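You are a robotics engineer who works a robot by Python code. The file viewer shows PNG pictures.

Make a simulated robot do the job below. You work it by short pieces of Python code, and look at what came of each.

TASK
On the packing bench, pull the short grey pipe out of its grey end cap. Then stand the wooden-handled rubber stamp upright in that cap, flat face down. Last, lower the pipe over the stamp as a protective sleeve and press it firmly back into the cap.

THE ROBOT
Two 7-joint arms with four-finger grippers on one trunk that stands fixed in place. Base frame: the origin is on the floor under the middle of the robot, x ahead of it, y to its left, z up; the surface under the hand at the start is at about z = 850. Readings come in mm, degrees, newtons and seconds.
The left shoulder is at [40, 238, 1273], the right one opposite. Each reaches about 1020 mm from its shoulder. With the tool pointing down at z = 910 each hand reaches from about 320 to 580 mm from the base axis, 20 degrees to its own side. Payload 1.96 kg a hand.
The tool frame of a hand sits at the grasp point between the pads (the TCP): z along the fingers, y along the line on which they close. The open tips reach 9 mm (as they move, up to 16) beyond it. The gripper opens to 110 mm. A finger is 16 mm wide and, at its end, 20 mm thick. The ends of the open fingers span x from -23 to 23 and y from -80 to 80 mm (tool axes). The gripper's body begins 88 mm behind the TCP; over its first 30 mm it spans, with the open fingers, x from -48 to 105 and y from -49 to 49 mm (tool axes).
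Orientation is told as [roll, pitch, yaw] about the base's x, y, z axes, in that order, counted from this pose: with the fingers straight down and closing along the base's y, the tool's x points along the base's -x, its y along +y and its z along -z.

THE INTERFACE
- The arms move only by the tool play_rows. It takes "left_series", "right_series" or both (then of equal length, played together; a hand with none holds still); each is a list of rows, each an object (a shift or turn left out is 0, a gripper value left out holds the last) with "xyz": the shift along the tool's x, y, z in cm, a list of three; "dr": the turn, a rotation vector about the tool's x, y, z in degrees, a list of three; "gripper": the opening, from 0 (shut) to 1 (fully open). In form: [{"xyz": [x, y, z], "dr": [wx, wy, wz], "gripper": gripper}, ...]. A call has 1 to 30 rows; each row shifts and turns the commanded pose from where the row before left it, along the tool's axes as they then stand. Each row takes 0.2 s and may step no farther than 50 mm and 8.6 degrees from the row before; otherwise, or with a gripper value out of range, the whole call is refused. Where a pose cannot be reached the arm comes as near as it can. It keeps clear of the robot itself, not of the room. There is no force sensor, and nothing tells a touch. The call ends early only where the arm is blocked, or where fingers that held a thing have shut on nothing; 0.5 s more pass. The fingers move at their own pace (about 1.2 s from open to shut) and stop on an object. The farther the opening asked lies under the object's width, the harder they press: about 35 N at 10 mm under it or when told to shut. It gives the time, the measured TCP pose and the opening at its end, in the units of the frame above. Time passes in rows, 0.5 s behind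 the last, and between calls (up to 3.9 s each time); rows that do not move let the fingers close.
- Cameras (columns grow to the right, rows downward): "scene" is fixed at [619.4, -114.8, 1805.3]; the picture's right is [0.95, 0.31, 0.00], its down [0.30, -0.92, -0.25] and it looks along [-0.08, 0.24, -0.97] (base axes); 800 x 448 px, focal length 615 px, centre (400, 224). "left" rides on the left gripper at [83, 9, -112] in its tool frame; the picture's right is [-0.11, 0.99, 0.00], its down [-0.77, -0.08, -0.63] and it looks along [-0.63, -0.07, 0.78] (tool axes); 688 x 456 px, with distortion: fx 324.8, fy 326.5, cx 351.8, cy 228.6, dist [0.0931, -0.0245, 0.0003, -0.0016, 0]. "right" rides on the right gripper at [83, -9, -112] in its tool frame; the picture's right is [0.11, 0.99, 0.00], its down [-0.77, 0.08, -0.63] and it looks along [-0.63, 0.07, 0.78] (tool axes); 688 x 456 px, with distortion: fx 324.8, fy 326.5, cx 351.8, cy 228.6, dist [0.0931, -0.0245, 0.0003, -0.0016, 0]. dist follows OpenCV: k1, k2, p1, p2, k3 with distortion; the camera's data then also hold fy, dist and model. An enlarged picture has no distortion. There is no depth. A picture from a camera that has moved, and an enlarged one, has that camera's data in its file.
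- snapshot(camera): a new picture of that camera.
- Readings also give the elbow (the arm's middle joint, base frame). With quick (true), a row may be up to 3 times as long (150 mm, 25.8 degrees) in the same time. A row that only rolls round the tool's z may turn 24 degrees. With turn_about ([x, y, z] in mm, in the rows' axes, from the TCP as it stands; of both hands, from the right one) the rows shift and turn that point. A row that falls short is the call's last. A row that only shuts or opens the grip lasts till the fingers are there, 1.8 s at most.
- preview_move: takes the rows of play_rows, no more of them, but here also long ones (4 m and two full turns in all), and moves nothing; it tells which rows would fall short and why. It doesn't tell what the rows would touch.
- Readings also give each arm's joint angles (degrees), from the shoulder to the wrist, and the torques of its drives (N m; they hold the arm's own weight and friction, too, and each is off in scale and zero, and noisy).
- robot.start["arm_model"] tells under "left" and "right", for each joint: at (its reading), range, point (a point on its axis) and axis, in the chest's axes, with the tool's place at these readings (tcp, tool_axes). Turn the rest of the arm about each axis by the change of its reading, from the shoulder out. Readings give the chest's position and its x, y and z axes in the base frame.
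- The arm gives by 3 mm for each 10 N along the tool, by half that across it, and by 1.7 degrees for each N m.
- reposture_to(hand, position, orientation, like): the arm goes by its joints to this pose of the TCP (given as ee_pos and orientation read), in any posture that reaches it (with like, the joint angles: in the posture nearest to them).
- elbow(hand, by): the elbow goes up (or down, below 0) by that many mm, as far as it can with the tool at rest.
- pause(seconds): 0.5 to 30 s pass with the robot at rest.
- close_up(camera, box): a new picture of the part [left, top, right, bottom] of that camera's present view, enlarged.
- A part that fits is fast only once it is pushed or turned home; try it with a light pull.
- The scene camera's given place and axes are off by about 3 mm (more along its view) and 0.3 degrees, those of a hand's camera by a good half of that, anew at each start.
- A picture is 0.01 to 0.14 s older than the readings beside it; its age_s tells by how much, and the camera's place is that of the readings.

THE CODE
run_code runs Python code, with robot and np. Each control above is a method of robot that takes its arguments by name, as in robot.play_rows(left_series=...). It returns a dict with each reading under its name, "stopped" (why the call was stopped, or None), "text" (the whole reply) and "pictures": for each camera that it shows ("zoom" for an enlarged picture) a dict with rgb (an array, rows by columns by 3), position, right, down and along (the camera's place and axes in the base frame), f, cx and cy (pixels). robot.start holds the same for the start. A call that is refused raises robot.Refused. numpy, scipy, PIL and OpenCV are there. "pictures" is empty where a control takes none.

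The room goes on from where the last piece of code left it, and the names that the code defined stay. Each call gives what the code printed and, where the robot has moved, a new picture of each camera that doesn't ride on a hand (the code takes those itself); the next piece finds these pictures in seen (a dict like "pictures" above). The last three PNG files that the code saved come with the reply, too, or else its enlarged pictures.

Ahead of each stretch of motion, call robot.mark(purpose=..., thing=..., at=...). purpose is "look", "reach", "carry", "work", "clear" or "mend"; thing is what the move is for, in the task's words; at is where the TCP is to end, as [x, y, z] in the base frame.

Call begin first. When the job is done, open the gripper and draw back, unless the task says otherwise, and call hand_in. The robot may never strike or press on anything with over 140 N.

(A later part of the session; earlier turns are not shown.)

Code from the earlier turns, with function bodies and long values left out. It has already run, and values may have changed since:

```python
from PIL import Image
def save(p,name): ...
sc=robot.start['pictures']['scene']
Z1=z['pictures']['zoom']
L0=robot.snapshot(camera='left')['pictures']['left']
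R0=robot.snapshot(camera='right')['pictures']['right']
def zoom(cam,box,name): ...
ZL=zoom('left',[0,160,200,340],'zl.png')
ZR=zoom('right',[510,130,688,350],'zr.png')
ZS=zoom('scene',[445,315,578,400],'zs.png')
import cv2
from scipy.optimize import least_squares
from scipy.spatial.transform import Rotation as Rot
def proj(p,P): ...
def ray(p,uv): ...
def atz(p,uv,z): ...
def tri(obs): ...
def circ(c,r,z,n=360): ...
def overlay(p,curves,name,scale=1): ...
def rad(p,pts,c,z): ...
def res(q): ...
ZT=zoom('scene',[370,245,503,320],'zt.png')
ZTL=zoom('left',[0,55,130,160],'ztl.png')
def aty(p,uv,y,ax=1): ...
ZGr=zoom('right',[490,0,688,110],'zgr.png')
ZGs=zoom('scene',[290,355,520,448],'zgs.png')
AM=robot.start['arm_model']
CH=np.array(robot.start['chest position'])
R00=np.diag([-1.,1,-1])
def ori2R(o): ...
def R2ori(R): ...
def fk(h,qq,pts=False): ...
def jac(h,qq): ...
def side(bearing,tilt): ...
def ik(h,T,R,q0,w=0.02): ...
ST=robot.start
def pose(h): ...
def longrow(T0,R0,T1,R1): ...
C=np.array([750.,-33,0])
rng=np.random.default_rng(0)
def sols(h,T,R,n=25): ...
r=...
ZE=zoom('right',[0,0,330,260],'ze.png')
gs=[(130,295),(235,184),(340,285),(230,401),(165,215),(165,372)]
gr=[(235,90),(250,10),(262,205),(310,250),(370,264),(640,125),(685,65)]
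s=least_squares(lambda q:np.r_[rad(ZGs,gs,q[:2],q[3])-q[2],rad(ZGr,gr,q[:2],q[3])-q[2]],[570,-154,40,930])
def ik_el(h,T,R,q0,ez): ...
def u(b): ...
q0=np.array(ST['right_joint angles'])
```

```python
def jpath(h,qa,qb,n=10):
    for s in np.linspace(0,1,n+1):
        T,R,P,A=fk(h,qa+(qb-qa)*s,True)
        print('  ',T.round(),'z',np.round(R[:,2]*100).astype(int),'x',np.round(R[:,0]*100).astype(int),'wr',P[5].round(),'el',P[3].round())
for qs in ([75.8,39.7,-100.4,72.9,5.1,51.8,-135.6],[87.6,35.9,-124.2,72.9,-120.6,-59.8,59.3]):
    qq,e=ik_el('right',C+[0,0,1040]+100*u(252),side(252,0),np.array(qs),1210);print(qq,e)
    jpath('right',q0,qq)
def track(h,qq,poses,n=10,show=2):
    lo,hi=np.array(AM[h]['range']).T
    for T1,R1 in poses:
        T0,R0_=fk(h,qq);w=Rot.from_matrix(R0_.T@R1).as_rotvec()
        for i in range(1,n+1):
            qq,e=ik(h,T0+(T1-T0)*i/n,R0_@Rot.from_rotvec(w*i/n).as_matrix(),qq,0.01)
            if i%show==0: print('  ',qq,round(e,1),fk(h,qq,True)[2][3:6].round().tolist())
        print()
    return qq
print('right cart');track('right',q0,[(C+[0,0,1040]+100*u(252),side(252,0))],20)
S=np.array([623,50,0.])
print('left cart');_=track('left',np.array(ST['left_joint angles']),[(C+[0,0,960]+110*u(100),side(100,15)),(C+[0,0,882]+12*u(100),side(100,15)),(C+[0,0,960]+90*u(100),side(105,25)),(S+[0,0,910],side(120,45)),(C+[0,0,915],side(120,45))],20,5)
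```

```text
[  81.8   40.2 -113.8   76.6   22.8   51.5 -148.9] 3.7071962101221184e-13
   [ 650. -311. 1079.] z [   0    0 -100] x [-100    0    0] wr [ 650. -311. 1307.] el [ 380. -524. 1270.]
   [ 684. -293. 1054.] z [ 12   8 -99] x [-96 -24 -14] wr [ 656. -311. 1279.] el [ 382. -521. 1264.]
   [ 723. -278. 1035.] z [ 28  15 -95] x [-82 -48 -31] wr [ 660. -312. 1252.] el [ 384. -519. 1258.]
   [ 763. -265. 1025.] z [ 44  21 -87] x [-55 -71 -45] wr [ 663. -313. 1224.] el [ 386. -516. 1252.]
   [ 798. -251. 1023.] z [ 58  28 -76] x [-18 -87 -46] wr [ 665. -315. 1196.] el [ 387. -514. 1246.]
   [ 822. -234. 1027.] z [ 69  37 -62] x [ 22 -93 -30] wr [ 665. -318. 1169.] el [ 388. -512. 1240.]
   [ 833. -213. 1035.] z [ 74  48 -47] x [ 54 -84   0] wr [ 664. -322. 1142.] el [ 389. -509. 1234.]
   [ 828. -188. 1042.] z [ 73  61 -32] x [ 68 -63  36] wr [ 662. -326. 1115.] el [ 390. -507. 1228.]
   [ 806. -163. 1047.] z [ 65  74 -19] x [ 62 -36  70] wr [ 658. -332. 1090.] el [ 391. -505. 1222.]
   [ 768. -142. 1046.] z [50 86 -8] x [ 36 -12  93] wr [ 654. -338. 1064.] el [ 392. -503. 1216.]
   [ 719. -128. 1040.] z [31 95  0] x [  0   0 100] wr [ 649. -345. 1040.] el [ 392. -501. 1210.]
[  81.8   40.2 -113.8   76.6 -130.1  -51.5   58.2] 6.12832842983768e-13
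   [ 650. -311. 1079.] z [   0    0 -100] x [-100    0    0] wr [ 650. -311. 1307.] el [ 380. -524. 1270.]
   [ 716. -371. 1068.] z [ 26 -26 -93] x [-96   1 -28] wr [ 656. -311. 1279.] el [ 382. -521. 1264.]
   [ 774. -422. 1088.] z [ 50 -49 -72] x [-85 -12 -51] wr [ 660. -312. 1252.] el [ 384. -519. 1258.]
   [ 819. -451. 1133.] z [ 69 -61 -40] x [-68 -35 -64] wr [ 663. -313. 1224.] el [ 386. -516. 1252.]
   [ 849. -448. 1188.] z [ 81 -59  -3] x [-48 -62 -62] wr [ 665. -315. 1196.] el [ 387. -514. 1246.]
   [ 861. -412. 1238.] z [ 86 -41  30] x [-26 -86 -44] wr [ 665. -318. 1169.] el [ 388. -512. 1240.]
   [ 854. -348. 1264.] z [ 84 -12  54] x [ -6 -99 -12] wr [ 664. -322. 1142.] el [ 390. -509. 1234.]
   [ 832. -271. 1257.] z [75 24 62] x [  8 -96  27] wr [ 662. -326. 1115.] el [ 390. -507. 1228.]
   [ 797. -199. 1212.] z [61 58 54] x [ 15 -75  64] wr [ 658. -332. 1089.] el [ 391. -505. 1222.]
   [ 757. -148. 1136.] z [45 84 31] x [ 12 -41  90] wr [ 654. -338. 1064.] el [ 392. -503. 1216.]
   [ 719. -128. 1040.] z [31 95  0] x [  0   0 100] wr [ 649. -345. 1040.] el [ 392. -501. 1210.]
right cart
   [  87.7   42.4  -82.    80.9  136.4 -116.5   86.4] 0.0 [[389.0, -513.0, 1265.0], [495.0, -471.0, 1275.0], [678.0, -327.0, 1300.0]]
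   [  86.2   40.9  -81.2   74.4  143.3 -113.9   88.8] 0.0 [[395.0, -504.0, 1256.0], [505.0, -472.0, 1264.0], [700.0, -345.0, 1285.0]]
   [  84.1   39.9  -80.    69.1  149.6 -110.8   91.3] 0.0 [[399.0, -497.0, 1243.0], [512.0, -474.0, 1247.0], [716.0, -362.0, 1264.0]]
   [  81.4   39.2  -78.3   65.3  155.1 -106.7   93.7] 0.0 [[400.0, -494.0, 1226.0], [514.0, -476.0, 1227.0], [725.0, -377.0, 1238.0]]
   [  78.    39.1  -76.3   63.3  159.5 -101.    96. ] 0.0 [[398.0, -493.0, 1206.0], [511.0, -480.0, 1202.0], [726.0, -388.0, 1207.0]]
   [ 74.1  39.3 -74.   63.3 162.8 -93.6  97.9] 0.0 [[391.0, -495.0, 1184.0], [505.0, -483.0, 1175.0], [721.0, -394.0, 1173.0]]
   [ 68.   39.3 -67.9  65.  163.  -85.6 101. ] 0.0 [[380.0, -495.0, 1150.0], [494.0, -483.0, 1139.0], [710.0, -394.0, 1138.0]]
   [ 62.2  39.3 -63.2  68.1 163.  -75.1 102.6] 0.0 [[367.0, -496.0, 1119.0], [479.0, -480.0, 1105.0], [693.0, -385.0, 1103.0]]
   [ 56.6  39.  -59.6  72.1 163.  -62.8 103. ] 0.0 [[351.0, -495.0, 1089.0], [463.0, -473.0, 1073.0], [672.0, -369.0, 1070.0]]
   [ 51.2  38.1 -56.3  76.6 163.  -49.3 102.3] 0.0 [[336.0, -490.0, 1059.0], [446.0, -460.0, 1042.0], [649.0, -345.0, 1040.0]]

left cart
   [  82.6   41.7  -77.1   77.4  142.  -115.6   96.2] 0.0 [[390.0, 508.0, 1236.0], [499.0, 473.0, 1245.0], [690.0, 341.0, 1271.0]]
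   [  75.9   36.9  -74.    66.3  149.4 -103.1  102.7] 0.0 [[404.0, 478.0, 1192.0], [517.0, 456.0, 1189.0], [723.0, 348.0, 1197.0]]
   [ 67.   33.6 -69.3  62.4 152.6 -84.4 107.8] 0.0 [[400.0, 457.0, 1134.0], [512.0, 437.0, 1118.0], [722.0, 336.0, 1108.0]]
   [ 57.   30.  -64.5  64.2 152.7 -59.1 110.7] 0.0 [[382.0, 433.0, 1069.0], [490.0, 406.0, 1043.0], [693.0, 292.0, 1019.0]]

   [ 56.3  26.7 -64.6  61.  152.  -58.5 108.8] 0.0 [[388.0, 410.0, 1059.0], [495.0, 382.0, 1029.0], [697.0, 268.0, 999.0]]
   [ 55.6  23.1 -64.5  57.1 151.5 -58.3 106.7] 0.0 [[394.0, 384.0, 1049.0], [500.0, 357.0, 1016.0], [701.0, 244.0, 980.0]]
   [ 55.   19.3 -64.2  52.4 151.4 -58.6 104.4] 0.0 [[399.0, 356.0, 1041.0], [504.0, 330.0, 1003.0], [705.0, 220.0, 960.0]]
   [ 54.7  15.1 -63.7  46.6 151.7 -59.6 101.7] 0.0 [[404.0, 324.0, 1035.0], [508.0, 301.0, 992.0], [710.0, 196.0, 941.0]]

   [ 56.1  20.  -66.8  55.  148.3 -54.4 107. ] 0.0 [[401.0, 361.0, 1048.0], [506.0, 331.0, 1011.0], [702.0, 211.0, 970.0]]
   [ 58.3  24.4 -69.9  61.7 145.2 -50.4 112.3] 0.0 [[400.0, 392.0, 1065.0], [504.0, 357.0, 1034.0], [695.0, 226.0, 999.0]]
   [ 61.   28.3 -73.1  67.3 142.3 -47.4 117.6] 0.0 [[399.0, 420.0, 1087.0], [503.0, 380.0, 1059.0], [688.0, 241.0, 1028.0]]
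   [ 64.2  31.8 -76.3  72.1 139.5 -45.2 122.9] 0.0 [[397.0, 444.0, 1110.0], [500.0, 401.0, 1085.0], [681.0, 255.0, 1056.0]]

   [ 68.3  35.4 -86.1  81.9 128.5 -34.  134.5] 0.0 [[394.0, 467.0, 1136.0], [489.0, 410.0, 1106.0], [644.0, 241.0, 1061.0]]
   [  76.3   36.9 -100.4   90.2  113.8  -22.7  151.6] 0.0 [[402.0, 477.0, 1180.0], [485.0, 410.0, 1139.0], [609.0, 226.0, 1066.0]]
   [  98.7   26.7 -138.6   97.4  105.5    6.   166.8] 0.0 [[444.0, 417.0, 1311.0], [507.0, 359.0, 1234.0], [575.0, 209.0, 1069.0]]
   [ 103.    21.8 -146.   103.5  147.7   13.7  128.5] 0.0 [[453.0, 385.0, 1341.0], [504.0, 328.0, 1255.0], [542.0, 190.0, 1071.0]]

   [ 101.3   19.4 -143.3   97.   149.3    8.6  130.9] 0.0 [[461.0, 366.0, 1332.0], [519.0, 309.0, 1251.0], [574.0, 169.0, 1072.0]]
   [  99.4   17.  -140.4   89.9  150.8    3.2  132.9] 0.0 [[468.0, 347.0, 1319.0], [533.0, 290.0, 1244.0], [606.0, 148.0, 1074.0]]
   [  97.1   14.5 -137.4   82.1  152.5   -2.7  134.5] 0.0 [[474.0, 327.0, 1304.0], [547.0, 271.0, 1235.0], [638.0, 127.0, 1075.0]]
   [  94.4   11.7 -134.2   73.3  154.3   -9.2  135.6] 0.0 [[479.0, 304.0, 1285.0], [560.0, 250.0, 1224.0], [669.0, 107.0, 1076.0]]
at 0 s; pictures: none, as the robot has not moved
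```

```python
wt=[(Z1,[(680,32),(781,135),(690,224),(587,120),(615,56),(750,60),(755,197),(618,196)]),(ZR,[(535,417),(600,435),(660,420)])]
wb=[(Z1,[(567,150),(579,187),(572,115)]),(ZL,[(553,212),(590,236),(606,265)])]
def f(q):
    return np.concatenate([rad(p,pts,q[:2],q[3])-q[2] for p,pts in wt]+[rad(p,pts,q[:2],848)-q[4] for p,pts in wb])
s=least_squares(f,[866,100,55,960,45]);print(s.x,s.fun)
W=s.x
# orthographic top views at the table plane
def ortho(p,z,x0,x1,y0,y1,res=0.5):
    xs=np.arange(x0,x1,res);ys=np.arange(y1,y0,-res)
    X,Y=np.meshgrid(xs,ys);P=np.stack([X.ravel(),Y.ravel(),np.full(X.size,z)],1)
    uv=proj(p,P).astype(np.float32)
    d=P-p['position'];cs=(d@p['along'])/np.linalg.norm(d,axis=1);uv[cs<0.55]=-10
    return cv2.remap(np.asarray(p['rgb']).astype(np.uint8),uv[:,0].reshape(X.shape),uv[:,1].reshape(X.shape),cv2.INTER_CUBIC)
ims=[ortho(p,850,520,1000,-330,480,1.2) for p in (sc,L0,R0)]
Image.fromarray(np.hstack(ims)).save('o.png')
```

```text
[869.3 104.8  55.1 935.9  47.2] [-1.7 -1.   1.8  1.3 -0.9 -0.5 -0.4  3.7 -3.2  0.4  0.7 -2.   0.  -2.7  0.1  1.9  2.6]
at 0 s; pictures: o.png
```

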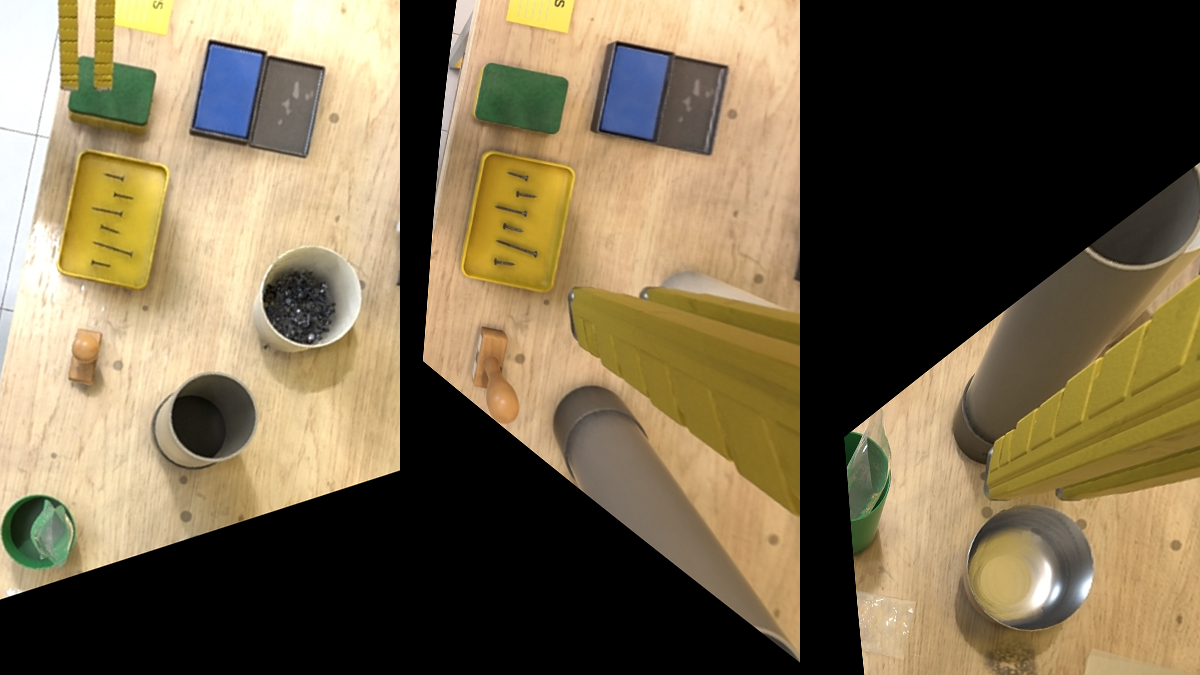

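```python
from scipy.spatial.transform import Slerp
def grid(xs,ys,zs): return np.array(np.meshgrid(xs,ys,zs)).reshape(3,-1).T
def hand_pts(op=110):
    P=[]
    ztip=16-7*(op/110)**2
    for s in np.linspace(0,1,12):
        z=-88+s*(88+ztip);yi=20+s*(op/2+2-20);yo=49+s*(op/2+25-49)
        P.append(grid([-23,-7,7,23],[-yo,-yi,yi,yo],[z]))
    fing=np.vstack(P)
    body=np.vstack([grid([-27,0,27],[-49,-25,0,25,49],np.linspace(-160,-88,6)),grid([-48],[-30,0,30],np.linspace(-160,-88,6)),grid([50,80,105],[-35,0,35],[-88,-110,-140])])
    t=np.linspace(0,2*np.pi,16);wr=np.vstack([np.stack([48*np.cos(t),48*np.sin(t),np.full(16,z)],1) for z in (-175,-200,-230,-260)])
    return {'fing':fing,'body':body,'wrist':wr}
TZ=849.
OBS={'pipe':(750,-33,45,1013),'white':(869,105,56,938),'stamp':(623,50,17,929),'stampb':(623,50,35,868),'green':(572,-153,42,944),'bag':(590,-165,35,990),'bowl':(765,-211,68,900),'tray':(675,150,22,868),'tray2':(685,200,22,868)}
def clear(poses,op=110):
    H=hand_pts(op);out={}
    for T,R in poses:
        for k,P in H.items():
            Wp=P@R.T+T
            for n,(x,y,r,zt) in OBS.items():
                dr=np.hypot(Wp[:,0]-x,Wp[:,1]-y)-r;dz=Wp[:,2]-zt
                d=np.where((dr>0)&(dz>0),np.hypot(dr,dz),np.maximum(dr,dz)).min()
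                out[k,n]=min(out.get((k,n),1e9),d)
            out[k,'table']=min(out.get((k,'table'),1e9),Wp[:,2].min()-TZ)
    return {k:round(float(v),1) for k,v in out.items() if v<30}
def path(wps,n,blend=True,ramp=0.25):
    # wps: list of (T,R); a B-spline through the ends with the others as control points
    from scipy.interpolate import BSpline
    m=len(wps);k=min(2,m-1)
    kn=np.r_[[0]*k,np.linspace(0,1,m-k+1),[1]*k]
    Rb=wps[0][1]
    cp=np.array([np.r_[T,Rot.from_matrix(Rb.T@R).as_rotvec()] for T,R in wps])
    sp=BSpline(kn,cp,k);ss=np.linspace(0,1,600);V=sp(ss)
    dl=np.hypot(np.linalg.norm(np.diff(V[:,:3],axis=0),axis=1),250*np.linalg.norm(np.diff(V[:,3:],axis=0),axis=1))+1e-9
    L=np.r_[0,np.cumsum(dl)]/dl.sum()
    tt=(np.arange(n)+.5)/n;v=np.minimum(1,np.minimum(tt,1-tt)/ramp);fr=np.cumsum(v)/v.sum()
    return [(x[:3],Rb@Rot.from_rotvec(x[3:]).as_matrix()) for x in sp(np.clip(np.interp(fr,L,ss),0,1))]
CMD={'left':(np.array([622.7,336.0,1089.4]),R00.copy()),'right':(np.array([650.,-311.7,1078.4]),R00.copy())}
def rows(h,poses,grip=None):
    T,R=CMD[h];out=[]
    for i,(T1,R1) in enumerate(poses):
        r=longrow(T,R,T1,R1);r={k:[float(x) for x in v] for k,v in r.items()}
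        g=grip[i] if isinstance(grip,(list,np.ndarray)) else grip
        if g is not None:r['gripper']=float(g)
        out.append(r);T,R=T1,R1
    return out
LOG=[]
def report(r):
    global ST
    ST={**ST,**{k:v for k,v in r.items() if k!='pictures'}};LOG.append(ST)
    print(r['text']);print('stopped',r['stopped'])
    for h in ('left','right'):
        T,R=pose(h);print(h,'meas-cmd',T-CMD[h][0],np.degrees(Rot.from_matrix(R@CMD[h][1].T).as_rotvec()).round(2).tolist())
def play(left=None,right=None,lg=None,rg=None):
    kw={}
    if left:kw['left_series']=rows('left',left,lg)
    if right:kw['right_series']=rows('right',right,rg)
    r=robot.play_rows(**kw)
    if left:CMD['left']=left[-1]
    if right:CMD['right']=right[-1]
    report(r);return r
Lpre=(C+[0,0,972]+105*u(100),side(100,15))
pl=path([CMD['left'],Lpre],20)
print(clear(pl));rw=rows('left',pl);print(max(np.linalg.norm(r['dr']) for r in rw),max(np.linalg.norm(r['xyz']) for r in rw))
print(robot.preview_move(left_series=rw)['text'])
print(clear(path([Lpre,(C+[0,0,TZ+32]+10*u(100),side(100,15))],20)))
qR,e=ik_el('right',C+[0,0,1040]+105*u(252),side(252,0),np.array([75.8,39.7,-100.4,72.9,5.1,51.8,-135.6]),1200);print(qR)
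print(clear([fk('right',q0+(qR-q0)*s) for s in np.linspace(0,1,40)]))
print(clear(path([fk('right',qR),(C+[0,0,975]+8*u(252),side(252,0))],20)))
```

```text
{('fing', 'white'): 11.5, ('fing', 'stamp'): 23.0}
7.911865064226134 2.0679475652659964
every row is in reach
{('fing', 'pipe'): 6.4, ('fing', 'white'): 8.9, ('fing', 'stamp'): 18.1, ('fing', 'stampb'): 25.8, ('fing', 'table'): 7.5, ('body', 'pipe'): 22.8, ('body', 'stampb'): 28.4, ('body', 'tray'): 8.0, ('body', 'table'): 8.4, ('wrist', 'tray'): 16.5, ('wrist', 'tray2'): 20.6}
[  79.7   41.3 -109.7   76.8   18.6   50.3 -145.7]
{}
{('fing', 'pipe'): 8.0, ('fing', 'bag'): 28.5, ('body', 'bag'): 27.4, ('body', 'bowl'): 27.0, ('wrist', 'bag'): 29.1, ('wrist', 'bowl'): 28.0}
at 0 s; pictures: scene
```

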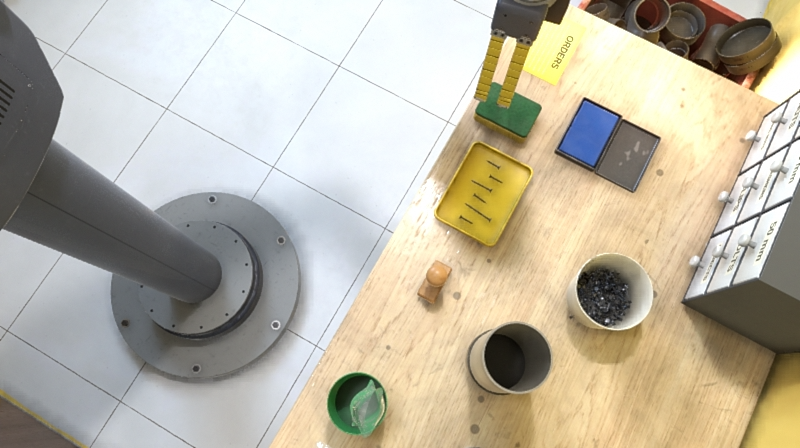

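```python
BL=102
Lpre=(C+[0,0,978]+105*u(BL),side(BL,15))
mid=((CMD['left'][0]+Lpre[0])/2+[0,0,25],CMD['left'][1]@Rot.from_rotvec(0.55*Rot.from_matrix(CMD['left'][1].T@Lpre[1]).as_rotvec()).as_matrix())
pl=path([CMD['left'],mid,Lpre],21)
print(clear(pl));rw=rows('left',pl);mx=max(np.linalg.norm(r['dr']) for r in rw);print(mx);assert mx<8.6
pv=robot.preview_move(left_series=rw)['text'];print(pv);assert 'every row' in pv
robot.mark(purpose='reach',thing='grey end cap',at=[748,-23,881])
r=play(left=pl,lg=1)
L1=robot.snapshot(camera='left')['pictures']['left'];save(L1,'l1.png')
overlay(L1,[circ(C,45,1013,90),circ(C,49,878,90),circ(C,49,850,90)],'a.png',2)
```

```text
{('fing', 'white'): 18.2, ('fing', 'stamp'): 26.6}
7.811423994095274
every row is in reach
t: 4.5
left_ee_pos: [729.2, 69.7, 977.6]
left_orientation: [0.4, 74.9, 102.2]
left_opening: 110.0
left_joint angles: [54.2, 29.8, -57.5, 69.0, 142.8, -57.9, 118.6]
left_joint torques: [31.75, 3.77, 10.79, 5.33, 1.15, 0.83, 0.07]
left_elbow: [373.8, 432.1, 1056.5]
right_ee_pos: [651.8, -311.4, 1077.8]
right_orientation: [-0.1, 0.1, -0.1]
right_opening: 110.1
right_joint angles: [88.5, 44.2, -82.5, 88.1, 128.9, -118.8, 84.0]
right_joint torques: [20.32, -1.1, 8.79, -0.69, -0.33, 0.11, -0.71]
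right_elbow: [380.0, -522.6, 1267.1]
left joints allow a turn about the tool's z of: [310.0, -70.0]
chest position: [0.1, -0.4, 1274.3]
chest axes: [[1.0, 0.0, 0.0], [0.0, 1.0, 0.0], [0.0, 0.0, 1.0]]
stopped None
left meas-cmd [ 1.  -0.  -0.4] [0.08, 0.12, -0.19]
right meas-cmd [ 1.8  0.3 -0.6] [-0.1, 0.1, -0.1]
at 4 s; pictures: scene, l1.png, a.png
```

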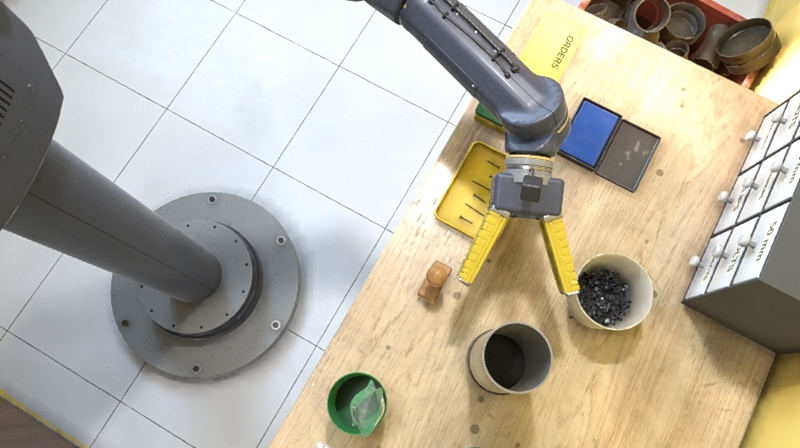

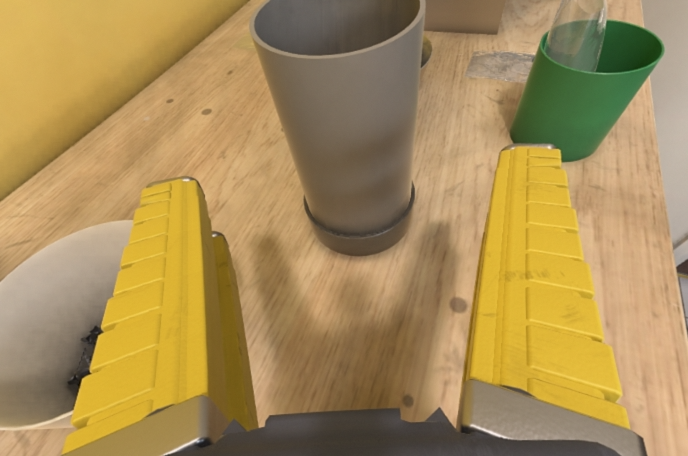

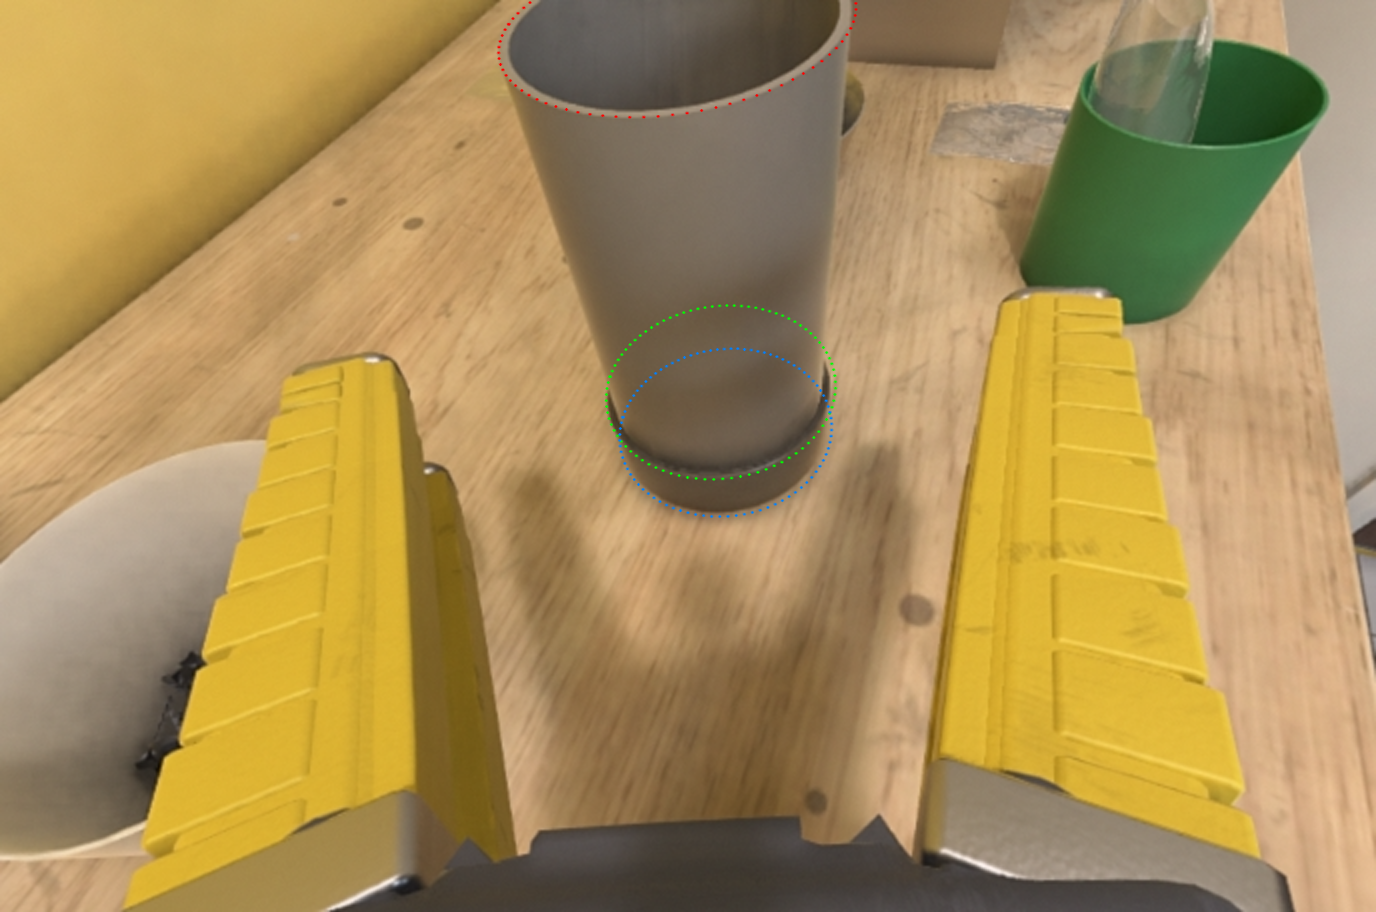

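```python
ZL1c=zoom('left',[285,160,435,270],'a.png')
ZL1t=zoom('left',[235,0,445,110],'b.png')
ZG1=zoom('scene',[440,150,600,305],'c.png')
sc1=seen['scene']
print(L1['position'],fk('left',ST['left_joint angles'])[0])
```

```text
a.png 4.15 times; it has an f, cx and cy of its own (452, 688, 3)
b.png 3.34 times; it has an f, cx and cy of its own (452, 688, 3)
c.png 2.89 times; it has an f, cx and cy of its own (448, 800, 3)
[ 701.7  150.7 1085.2] [728.5  68.7 977.3]
at 4 s; pictures: a.png, b.png, c.png
```

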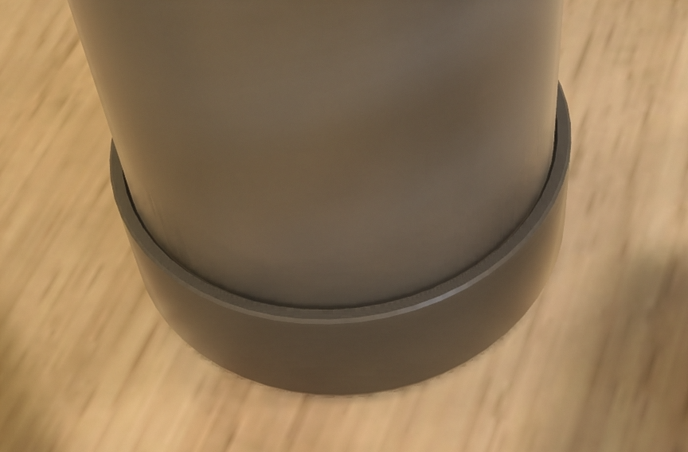

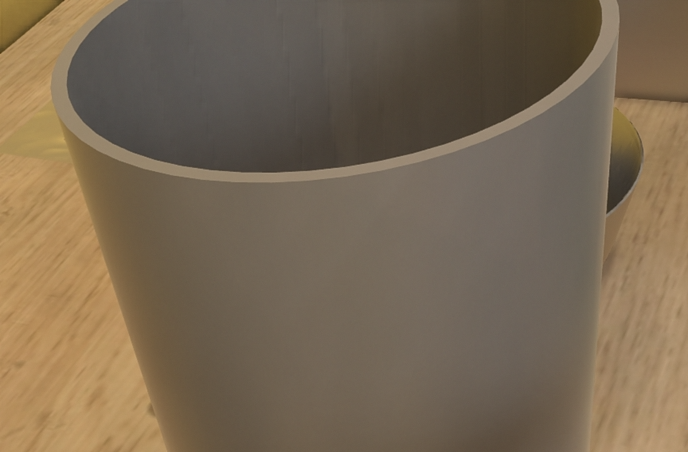

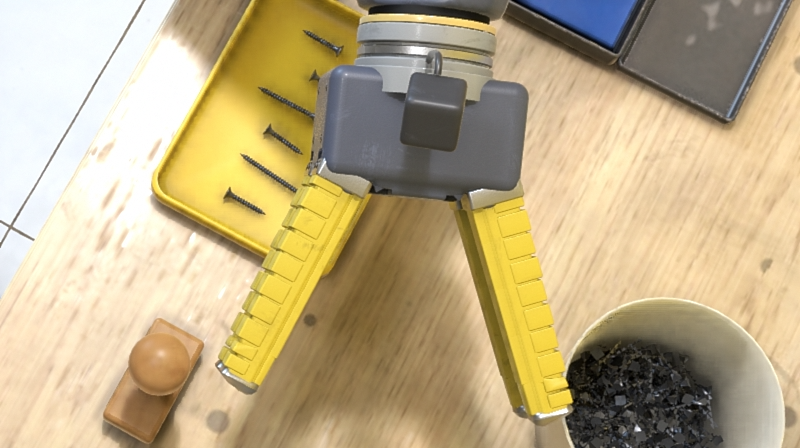

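```python
BR=252
assert np.allclose(ori2R([0,90,BR-360]),side(BR,0),atol=1e-6)
Rpre=(C+[0,0,1040]+105*u(BR),side(BR,0))
robot.mark(purpose='reach',thing='short grey pipe',at=[748,-42,975])
r=robot.reposture_to(hand='right',position=[float(x) for x in Rpre[0]],orientation=[0,90,BR-360],like=[float(x) for x in qR])
CMD['right']=Rpre;report(r)
R1=robot.snapshot(camera='right')['pictures']['right']
overlay(R1,[circ(C,45,1013,90),circ(C,49,878,90),circ(C,49,850,90)],'a.png',2)
```

```text
t: 10.5
left_ee_pos: [729.2, 69.9, 978.0]
left_orientation: [0.1, 74.9, 102.1]
left_opening: 110.0
left_joint angles: [54.2, 29.8, -57.5, 69.1, 142.8, -57.9, 118.6]
left_joint torques: [31.55, 3.58, 10.82, 4.63, 0.86, 0.79, 0.18]
left_elbow: [373.8, 432.1, 1056.5]
right_ee_pos: [718.4, -132.7, 1040.9]
right_orientation: [55.4, 89.7, -52.7]
right_opening: 110.1
right_joint angles: [76.6, 42.2, -103.8, 77.0, 12.8, 48.1, -141.1]
right_joint torques: [19.96, 0.51, 8.4, -0.45, 0.24, 0.85, -0.64]
right_elbow: [376.6, -512.0, 1182.1]
chest position: [0.1, -0.4, 1274.3]
chest axes: [[1.0, 0.0, 0.0], [0.0, 1.0, 0.0], [0.0, 0.0, 1.0]]
stopped None
left meas-cmd [1.  0.2 0. ] [0.09, 0.05, 0.0]
right meas-cmd [0.8 0.2 0.9] [-0.24, -0.18, -0.1]
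at 10 s; pictures: scene, a.png
```

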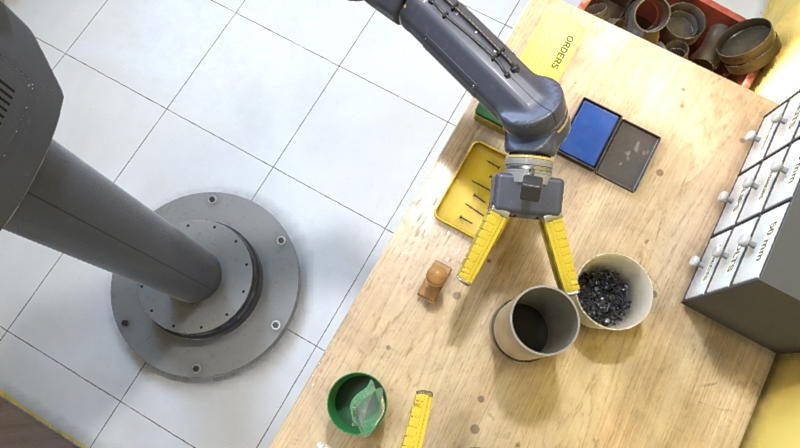

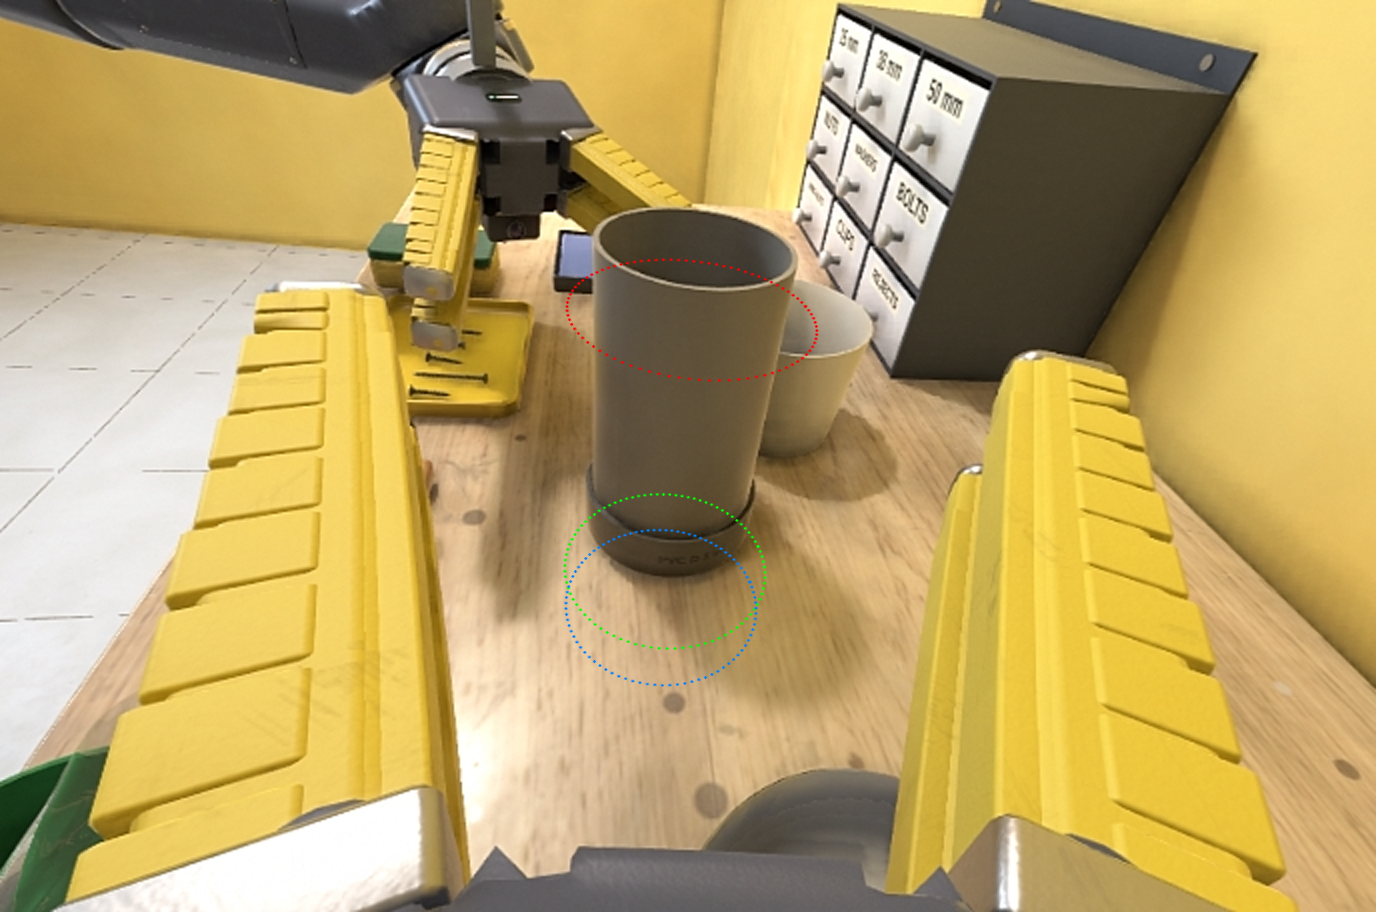

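```python
sc2=seen['scene']
Z2=zoom('scene',[400,240,600,420],'z2.png')
L2=robot.snapshot(camera='left')['pictures']['left']
ZS2=zoom('scene',[468,280,601,366],'zs2.png')
ZR1=zoom('right',[270,95,430,300],'zr1.png')
d=np.abs(Z2['rgb'].astype(int)-Z1['rgb'].astype(int)).clip(0,85)*3
Image.fromarray(np.vstack([Z2['rgb'],d]).astype(np.uint8)).save('a.png')
Image.fromarray(np.vstack([ZR1['rgb'],L2['rgb']]).astype(np.uint8)).save('b.png')
save(ZS2,'c.png')
```

```text
z2.png 2.49 times; it has an f, cx and cy of its own (448, 800, 3)
zs2.png 5.21 times; it has an f, cx and cy of its own (448, 800, 3)
zr1.png 2.24 times; it has an f, cx and cy of its own (452, 688, 3)
at 10 s; pictures: a.png, b.png, c.png
```

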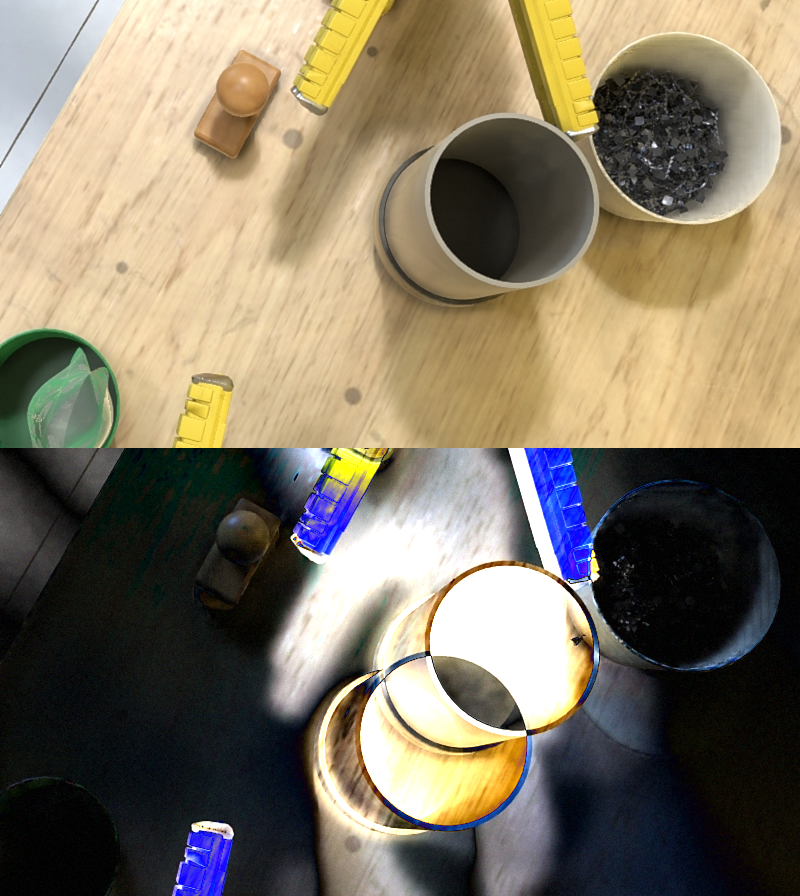

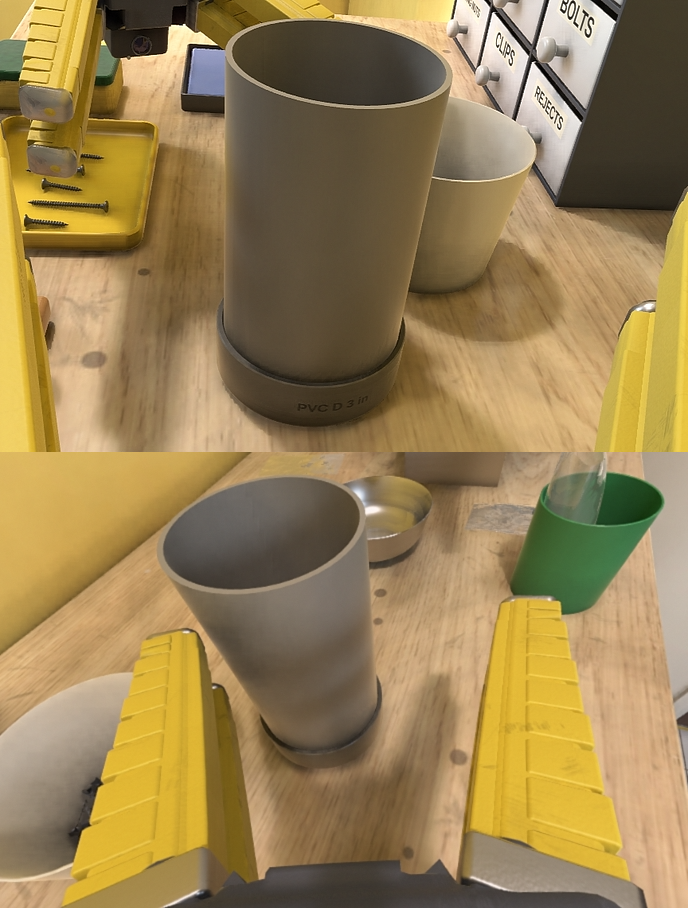

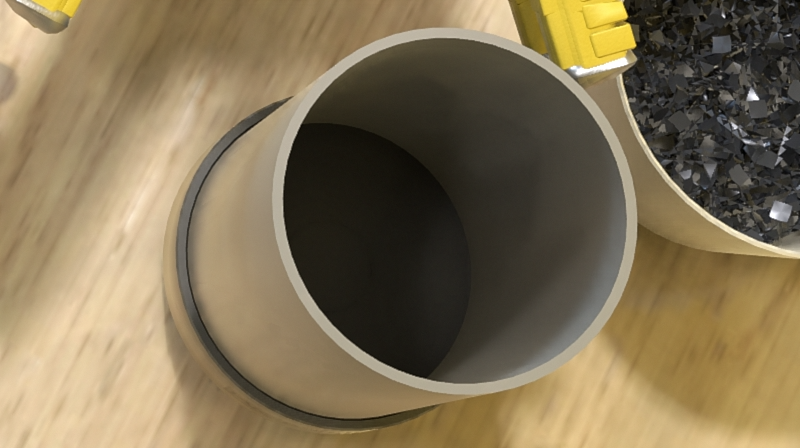

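```python
from scipy.ndimage import map_coordinates,gaussian_filter
def gray(p): return np.asarray(p['rgb']).astype(float).mean(2)
def blob(p,uv,r):
    g=gaussian_filter(np.asarray(p['rgb']).astype(float)[:,:,0],0.7);c=np.array(uv,float)
    for _ in range(4):
        Y,X=np.mgrid[0:g.shape[0],0:g.shape[1]];D=np.hypot(X-c[0],Y-c[1]);m=D<r
        bg=np.median(g[(D>r)&(D<r+3)]);lo=g[m].min();w=np.clip((bg-g)/(bg-lo)-0.35,0,0.35)*m
        c=np.array([(w*X).sum(),(w*Y).sum()])/w.sum()
    return c
ZL2=zoom('left',[150,10,470,330],'x.png');ZR1b=zoom('right',[215,200,445,420],'y.png')
def near(pz,p,uv): return proj(pz,p['position']+300*ray(p,uv))[0]
KN=[[('s',ZT,blob(ZT,(521,303),32)),('l0',ZTL,blob(ZTL,(396,336),36)),('l1',L1,blob(L1,(458,304.5),11)),('r1',ZR1,blob(ZR1,(94,359),17))],
    [('s',ZT,blob(ZT,(712,94),19)),('l1',L1,blob(L1,(407.5,401),7)),('r1',ZR1,blob(ZR1,(143,272),9))],
    [('s',ZGs,blob(ZGs,(665,278),14)),('r1',R1,blob(R1,(337,351),8)),('l2',L2,blob(L2,(377,170),5))],
    [('s',ZGs,blob(ZGs,(643,382),22)),('r1',R1,blob(R1,(355,400),11)),('l2',L2,blob(L2,(380,141),8)),('r0',ZR,np.array([277,94.5]))]]
for k in KN: print([(a,c.round(1).tolist()) for a,b,c in k])
def snap(p,pts,curve,w=4):
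    uv=proj(p,curve);g=np.asarray(p['rgb']).astype(float);g=np.stack([gaussian_filter(g[:,:,i],1) for i in range(3)],2);out=[]
    for q in pts:
        i=np.argmin(np.linalg.norm(uv[:-1]-q,axis=1));t=uv[i+1]-uv[i];t/=np.linalg.norm(t);n=np.array([-t[1],t[0]])
        s=np.arange(-w,w+.01,.2);v=0
        P=[np.array(q)+s[:,None]*n+k*t for k in (-2,-1,0,1,2)]
        v=np.stack([sum(map_coordinates(g[:,:,c],[A[:,1],A[:,0]],order=3 if 0 else 1,mode='nearest') for A in P) for c in range(3)],1)
        gr=gaussian_filter(np.linalg.norm(np.gradient(v,axis=0),axis=1),2)
        out.append(np.array(q)+s[np.argmax(gr)]*n)
    return out
C2=np.array([770,25.,0])
CI=[ # view, picture, centre index, circle, points
 ('s',ZS,0,'top',[(425,33),(619,228),(440,415),(246,215),(565,92),(570,357),(304,362),(330,60)]),
 ('r0',ZR,0,'top',[(541,375),(600,306),(680,270),(560,338)]),
 ('l0',ZL,0,'top',[(39,415),(20,380)]),
 ('l1',ZL1t,0,'top',[(51,85),(75,9),(100,152),(170,177),(250,182),(350,175),(450,152),(540,113),(600,63),(619,20)]),
 ('l1',ZL1c,0,'capB',[(200,354),(260,384),(330,394),(400,386),(480,351)]),
 ('l1',ZL1c,0,'capT',[(111,175),(571,145),(200,296),(320,323),(430,305),(510,255)]),
 ('l0',ZL,0,'capB',[(130,36),(200,55),(250,88),(281,140)]),
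 ('r0',ZR,0,'capB',[(480,43),(420,63),(390,84)]),
 ('s',ZS,0,'capT',[(168,240),(215,120),(280,79)]),
 ('s',ZS2,1,'top',[(445,27),(636,215),(465,395),(273,205),(330,68),(590,336),(330,340),(610,118)]),
 ('s',ZS2,1,'capT',[(177,250),(225,137),(275,104)]),
 ('r1',ZR1,1,'top',[(225,52),(300,19),(400,33),(452,74),(370,109),(290,98),(430,100),(245,78)]),
 ('r1',ZR1,1,'capB',[(260,416),(310,426),(360,416)]),
 ('r1',ZR1,1,'capT',[(216,322),(406,335),(310,388)]),
 ('l2',L2,1,'top',[(157,100),(200,47),(290,24),(367,67),(300,128),(220,142)]),
]
CIs=[(v,p,ci,k,snap(p,pts,circ([C,C2][ci],*{'top':(44.5,1013),'capT':(48,878),'capB':(48,850)}[k]),3 if k!='capT' else 2)) for v,p,ci,k,pts in CI]
VIEWS=['l0','l1','l2','r0','r1']
def corr(p,d):
    M=np.stack([p['right'],p['down'],p['along']],1);M2=M@Rot.from_rotvec(np.radians(d[3:])).as_matrix()
    return {**p,'position':p['position']+M@d[:3],'right':M2[:,0],'down':M2[:,1],'along':M2[:,2]}
def dv(x,v):
    if v=='s':return x[0:6]
    i=VIEWS.index(v);return (x[6:12] if v[0]=='l' else x[12:18])+x[18+6*i:24+6*i]
def cres(p,pts,c,r,z):
    o=[]
    for q in pts:
        X=atz(p,q,z);e=X[:2]-c;dd=np.linalg.norm(e);e/=dd
        a=proj(p,[np.r_[c+r*e,z],np.r_[c+r*e+[-e[1],e[0]],z]]);t=a[1]-a[0];t/=np.linalg.norm(t)
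        o.append((q-a[0])@[-t[1],t[0]])
    return np.array(o)
def F(x):
    g=x[48:58];cs=[g[0:2],g[2:4]];D={'top':(g[4],g[5]),'capT':(g[6],g[7]),'capB':(g[9],g[8])}
    o=[x[0:6]/[3,3,5,.3,.3,.3],x[6:12]/[1.7,1.7,2.5,.17,.17,.17],x[12:18]/[1.7,1.7,2.5,.17,.17,.17],x[18:48]/np.tile([.7,.7,.7,.12,.12,.12],5),[(g[9]-g[6]+.3)/.3]]
    for i,k in enumerate(KN):
        for v,p,uv in k:o.append((proj(corr(p,dv(x,v)),np.r_[x[58+2*i:60+2*i],g[8]])[0]-uv)/0.8)
    for v,p,ci,k,pts in CIs:o.append(cres(corr(p,dv(x,v)),pts,cs[ci],*D[k])/(0.7 if k=='top' else 1.3))
    return np.concatenate(o)
x0=np.r_[np.zeros(48),750,-33,770,25,44.5,1013,48,878,850,48,np.concatenate([atz(k[0][1],k[0][2],850)[:2] for k in KN])]
s=least_squares(F,x0,loss='soft_l1');X=s.x
np.set_printoptions(precision=2)
print('cams',X[:18].reshape(3,6));print(X[18:48].reshape(5,6));print('geo',X[48:58]);print('sd',np.sqrt(np.diag(np.linalg.inv(s.jac.T@s.jac)))[48:58]);print(s.fun[49:].round(1))
```

```text
x.png 1.46 times; it has an f, cx and cy of its own (452, 688, 3)
y.png 2.12 times; it has an f, cx and cy of its own (452, 688, 3)
[('s', [522.2, 302.9]), ('l0', [396.1, 337.0]), ('l1', [456.7, 304.5]), ('r1', [96.2, 359.6])]
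[('s', [713.1, 93.3]), ('l1', [406.9, 400.4]), ('r1', [144.0, 271.6])]
[('s', [664.7, 276.9]), ('r1', [336.5, 351.0]), ('l2', [377.5, 168.9])]
[('s', [642.9, 381.9]), ('r1', [354.7, 400.4]), ('l2', [380.5, 140.5]), ('r0', [277.0, 94.5])]
cams [[-0.69 -4.4   2.69  0.09  0.24  0.02]
 [-0.1   0.34 -4.75 -0.1   0.13 -0.03]
 [ 0.64  0.23 -1.21  0.13  0.    0.07]]
[[-0.12 -0.13  0.2   0.02  0.02  0.02]
 [ 0.04 -0.31  0.04 -0.27  0.04 -0.04]
 [ 0.06  0.63 -0.5   0.05 -0.    0.01]
 [-0.02  0.06  0.41 -0.06 -0.04  0.01]
 [ 0.13 -0.02 -0.57  0.22  0.04  0.02]]
geo [ 749.38  -29.79  770.69   25.6    44.57 1015.4    48.03  878.6   850.23   46.94]
sd [0.87 0.73 0.85 0.76 0.17 1.09 0.23 1.16 1.21 0.39]
[ 0.6  0.  -0.3  0.4  1.  -0.3 -2.1 -0.7 -0.3 -0.2 -0.  -0.   0.8  0.1 -0.   0.3  0.2 -0.5  0.4  0.4 -0.4  0.3  0.3 -0.5  0.1  0.2  0.2  0.2 -0.1
  0.1  0.1 -0.5  0.2 -0.2  0.1 -0.   0.1 -0.1 -0.2 -0.1  0.3 -0.4 -0.9 24.8  0.5  0.1 -0.1  0.3  0.1  0.1 -0.  -0.   0.9 -0.4 -0.5 -0.6 -0.  -0.
  0.6  0.1 -0.1  0.   0.6  0.4 -0.9 -0.9  0.   1.2 -0.2  0.1  0.3  0.9 -0.2 -0.7  0.2  0.4  0.   0.4 -0.5  0.2  0.7  0.1 -0.4 -0.1  0.3 -1.9 -2.
  0.1 -0.2 -0.6 -0.2 -0.6 -1.1 -1.3  0.9  0.2 -1.2 -2.3  0.5 -2.4 -1.7  0.6 -5.9 -0.5]
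at 10 s; pictures: x.png, y.png
```

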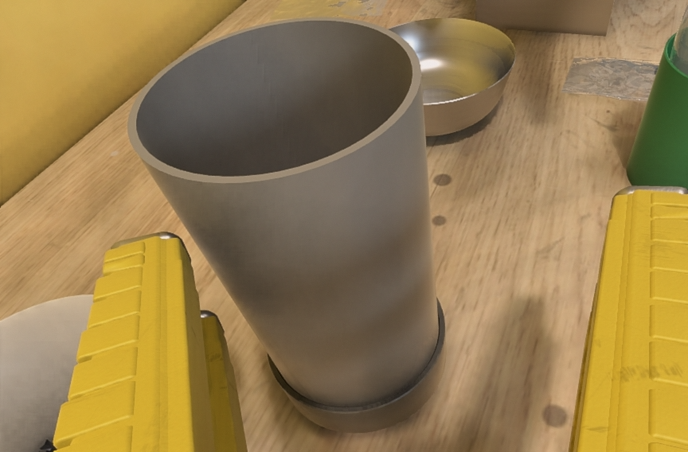

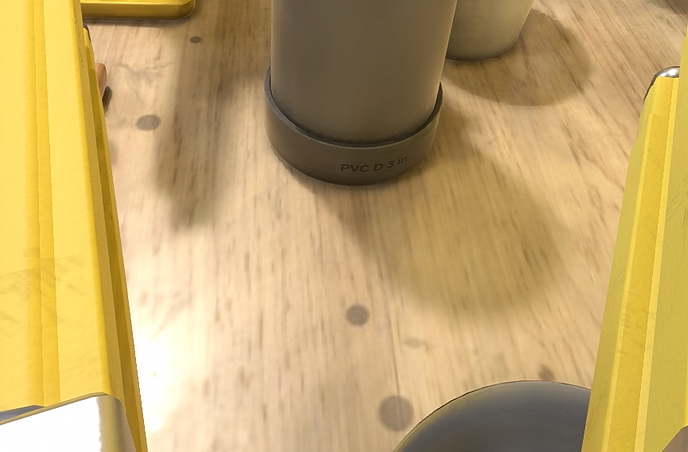

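```python
TZ=850.2;C=np.array([749.4,-29.8,0]);C2=np.array([770.7,25.6,0])
DS,DL,DR=X[0:6].copy(),X[6:12].copy(),X[12:18].copy()
g1=corr(ZG1,DS);T,R=CMD['left']
def intool(p,uv,T,R,x):
    d=R.T@ray(p,uv);o=R.T@(p['position']-T);return o+d*(x-o[0])/d[0]
for uv,x in [((256,385),21),((362,200),21),((219,358),21),((310,175),21),((527,412),21),((470,210),21),((571,405),21),((523,197),21),((512,405),-21),((454,210),-21)]: print(uv,intool(g1,uv,T,R,x))
OBS['pipe']=(C2[0],C2[1],44.5,1015.4)
Rg=(C2+[0,0,975]+8*u(BR),side(BR,0))
pr=path([CMD['right'],(C2+[0,0,980]+70*u(BR),side(BR,0)),Rg],12)
print(clear(pr))
from scipy.spatial.distance import cdist
def hh(pl,pr,ol=110,orr=110):
    A=np.vstack(list(hand_pts(ol).values()));B=np.vstack(list(hand_pts(orr).values()))
    return min(cdist(A@a[1].T+a[0],B@b[1].T+b[0]).min() for a,b in zip(pl,pr))
print('hands',hh([CMD['left']]*12,pr))
print(robot.preview_move(right_series=rows('right',pr))['text'])
```

```text
(256, 385) [21.   63.8   6.16]
(362, 200) [ 21.    24.08 -82.91]
(219, 358) [21.   81.85 -4.44]
(310, 175) [ 21.    48.8  -91.95]
(527, 412) [ 21.   -60.18   5.95]
(470, 210) [ 21.   -25.27 -83.22]
(571, 405) [ 21.   -79.72   0.75]
(523, 197) [ 21.   -48.63 -91.5 ]
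(512, 405) [-21.   -63.33   7.04]
(454, 210) [-21.   -26.47 -83.35]
{('fing', 'pipe'): 8.5, ('fing', 'bag'): 29.6, ('body', 'bag'): 28.2, ('body', 'bowl'): 27.1, ('wrist', 'bowl'): 28.0}
hands 16.201102250203203
every row is in reach
at 10 s; pictures: scene
```

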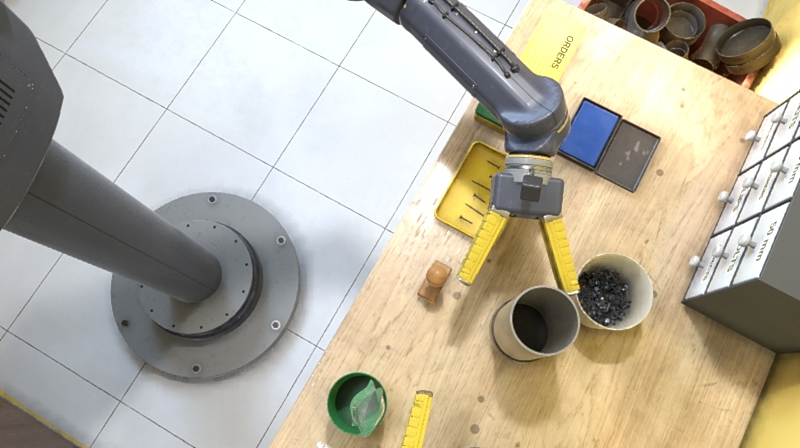

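```python
def report(r):
    global ST
    ST={**ST,**{k:v for k,v in r.items() if k!='pictures'}};LOG.append(ST)
    print('t',r['t'],'stopped',r['stopped'])
    for l in r['text'].split('\n'):
        if not l.startswith(('t:','left_','right_','chest')):print(l)
    for h in ('left','right'):
        T,R=pose(h);print(h,T,'meas-cmd',T-CMD[h][0],np.degrees(Rot.from_matrix(R@CMD[h][1].T).as_rotvec()).round(2).tolist(),'open',ST[h+'_opening'],'\n   q',ST[h+'_joint angles'],'elbow',ST[h+'_elbow'],'\n   tau',ST[h+'_joint torques'])
def snapc(c):
    p=robot.snapshot(camera=c)['pictures'][c];return corr(p,{'left':DL,'right':DR,'scene':DS}[c])
def zc(c,box):
    p=robot.close_up(camera=c,box=box)['pictures']['zoom'];return corr(p,{'left':DL,'right':DR,'scene':DS}[c])
robot.mark(purpose='reach',thing='short grey pipe',at=[float(v) for v in Rg[0]])
r=play(right=pr,rg=1)
a=zc('scene',[430,250,630,420]);save(a,'a.png')
b=snapc('right');c=snapc('left');Image.fromarray(np.vstack([b['rgb'],c['rgb']]).astype(np.uint8)).save('b.png')
```

```text
t 13.3 stopped None
right joints allow a turn about the tool's z of: [340.0, -60.0]
left [729.2  69.9 978. ] meas-cmd [1.03 0.19 0.  ] [0.09, 0.05, -0.1] open 110.0 
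   q [54.2, 29.8, -57.5, 69.1, 142.8, -57.9, 118.6] elbow [373.8, 432.1, 1056.5] 
   tau [30.51, 4.26, 10.01, 4.09, 1.03, 0.72, 0.06]
right [768.5  16.4 975.4] meas-cmd [ 0.27 -1.59  0.4 ] [-0.17, -0.1, 0.1] open 110.1 
   q [70.5, 21.3, -101.6, 57.2, 15.2, 47.2, -143.4] elbow [439.8, -367.8, 1126.4] 
   tau [23.32, -0.25, 7.21, 0.35, 0.28, 0.77, -0.65]
at 13 s; pictures: scene, a.png, b.png
```

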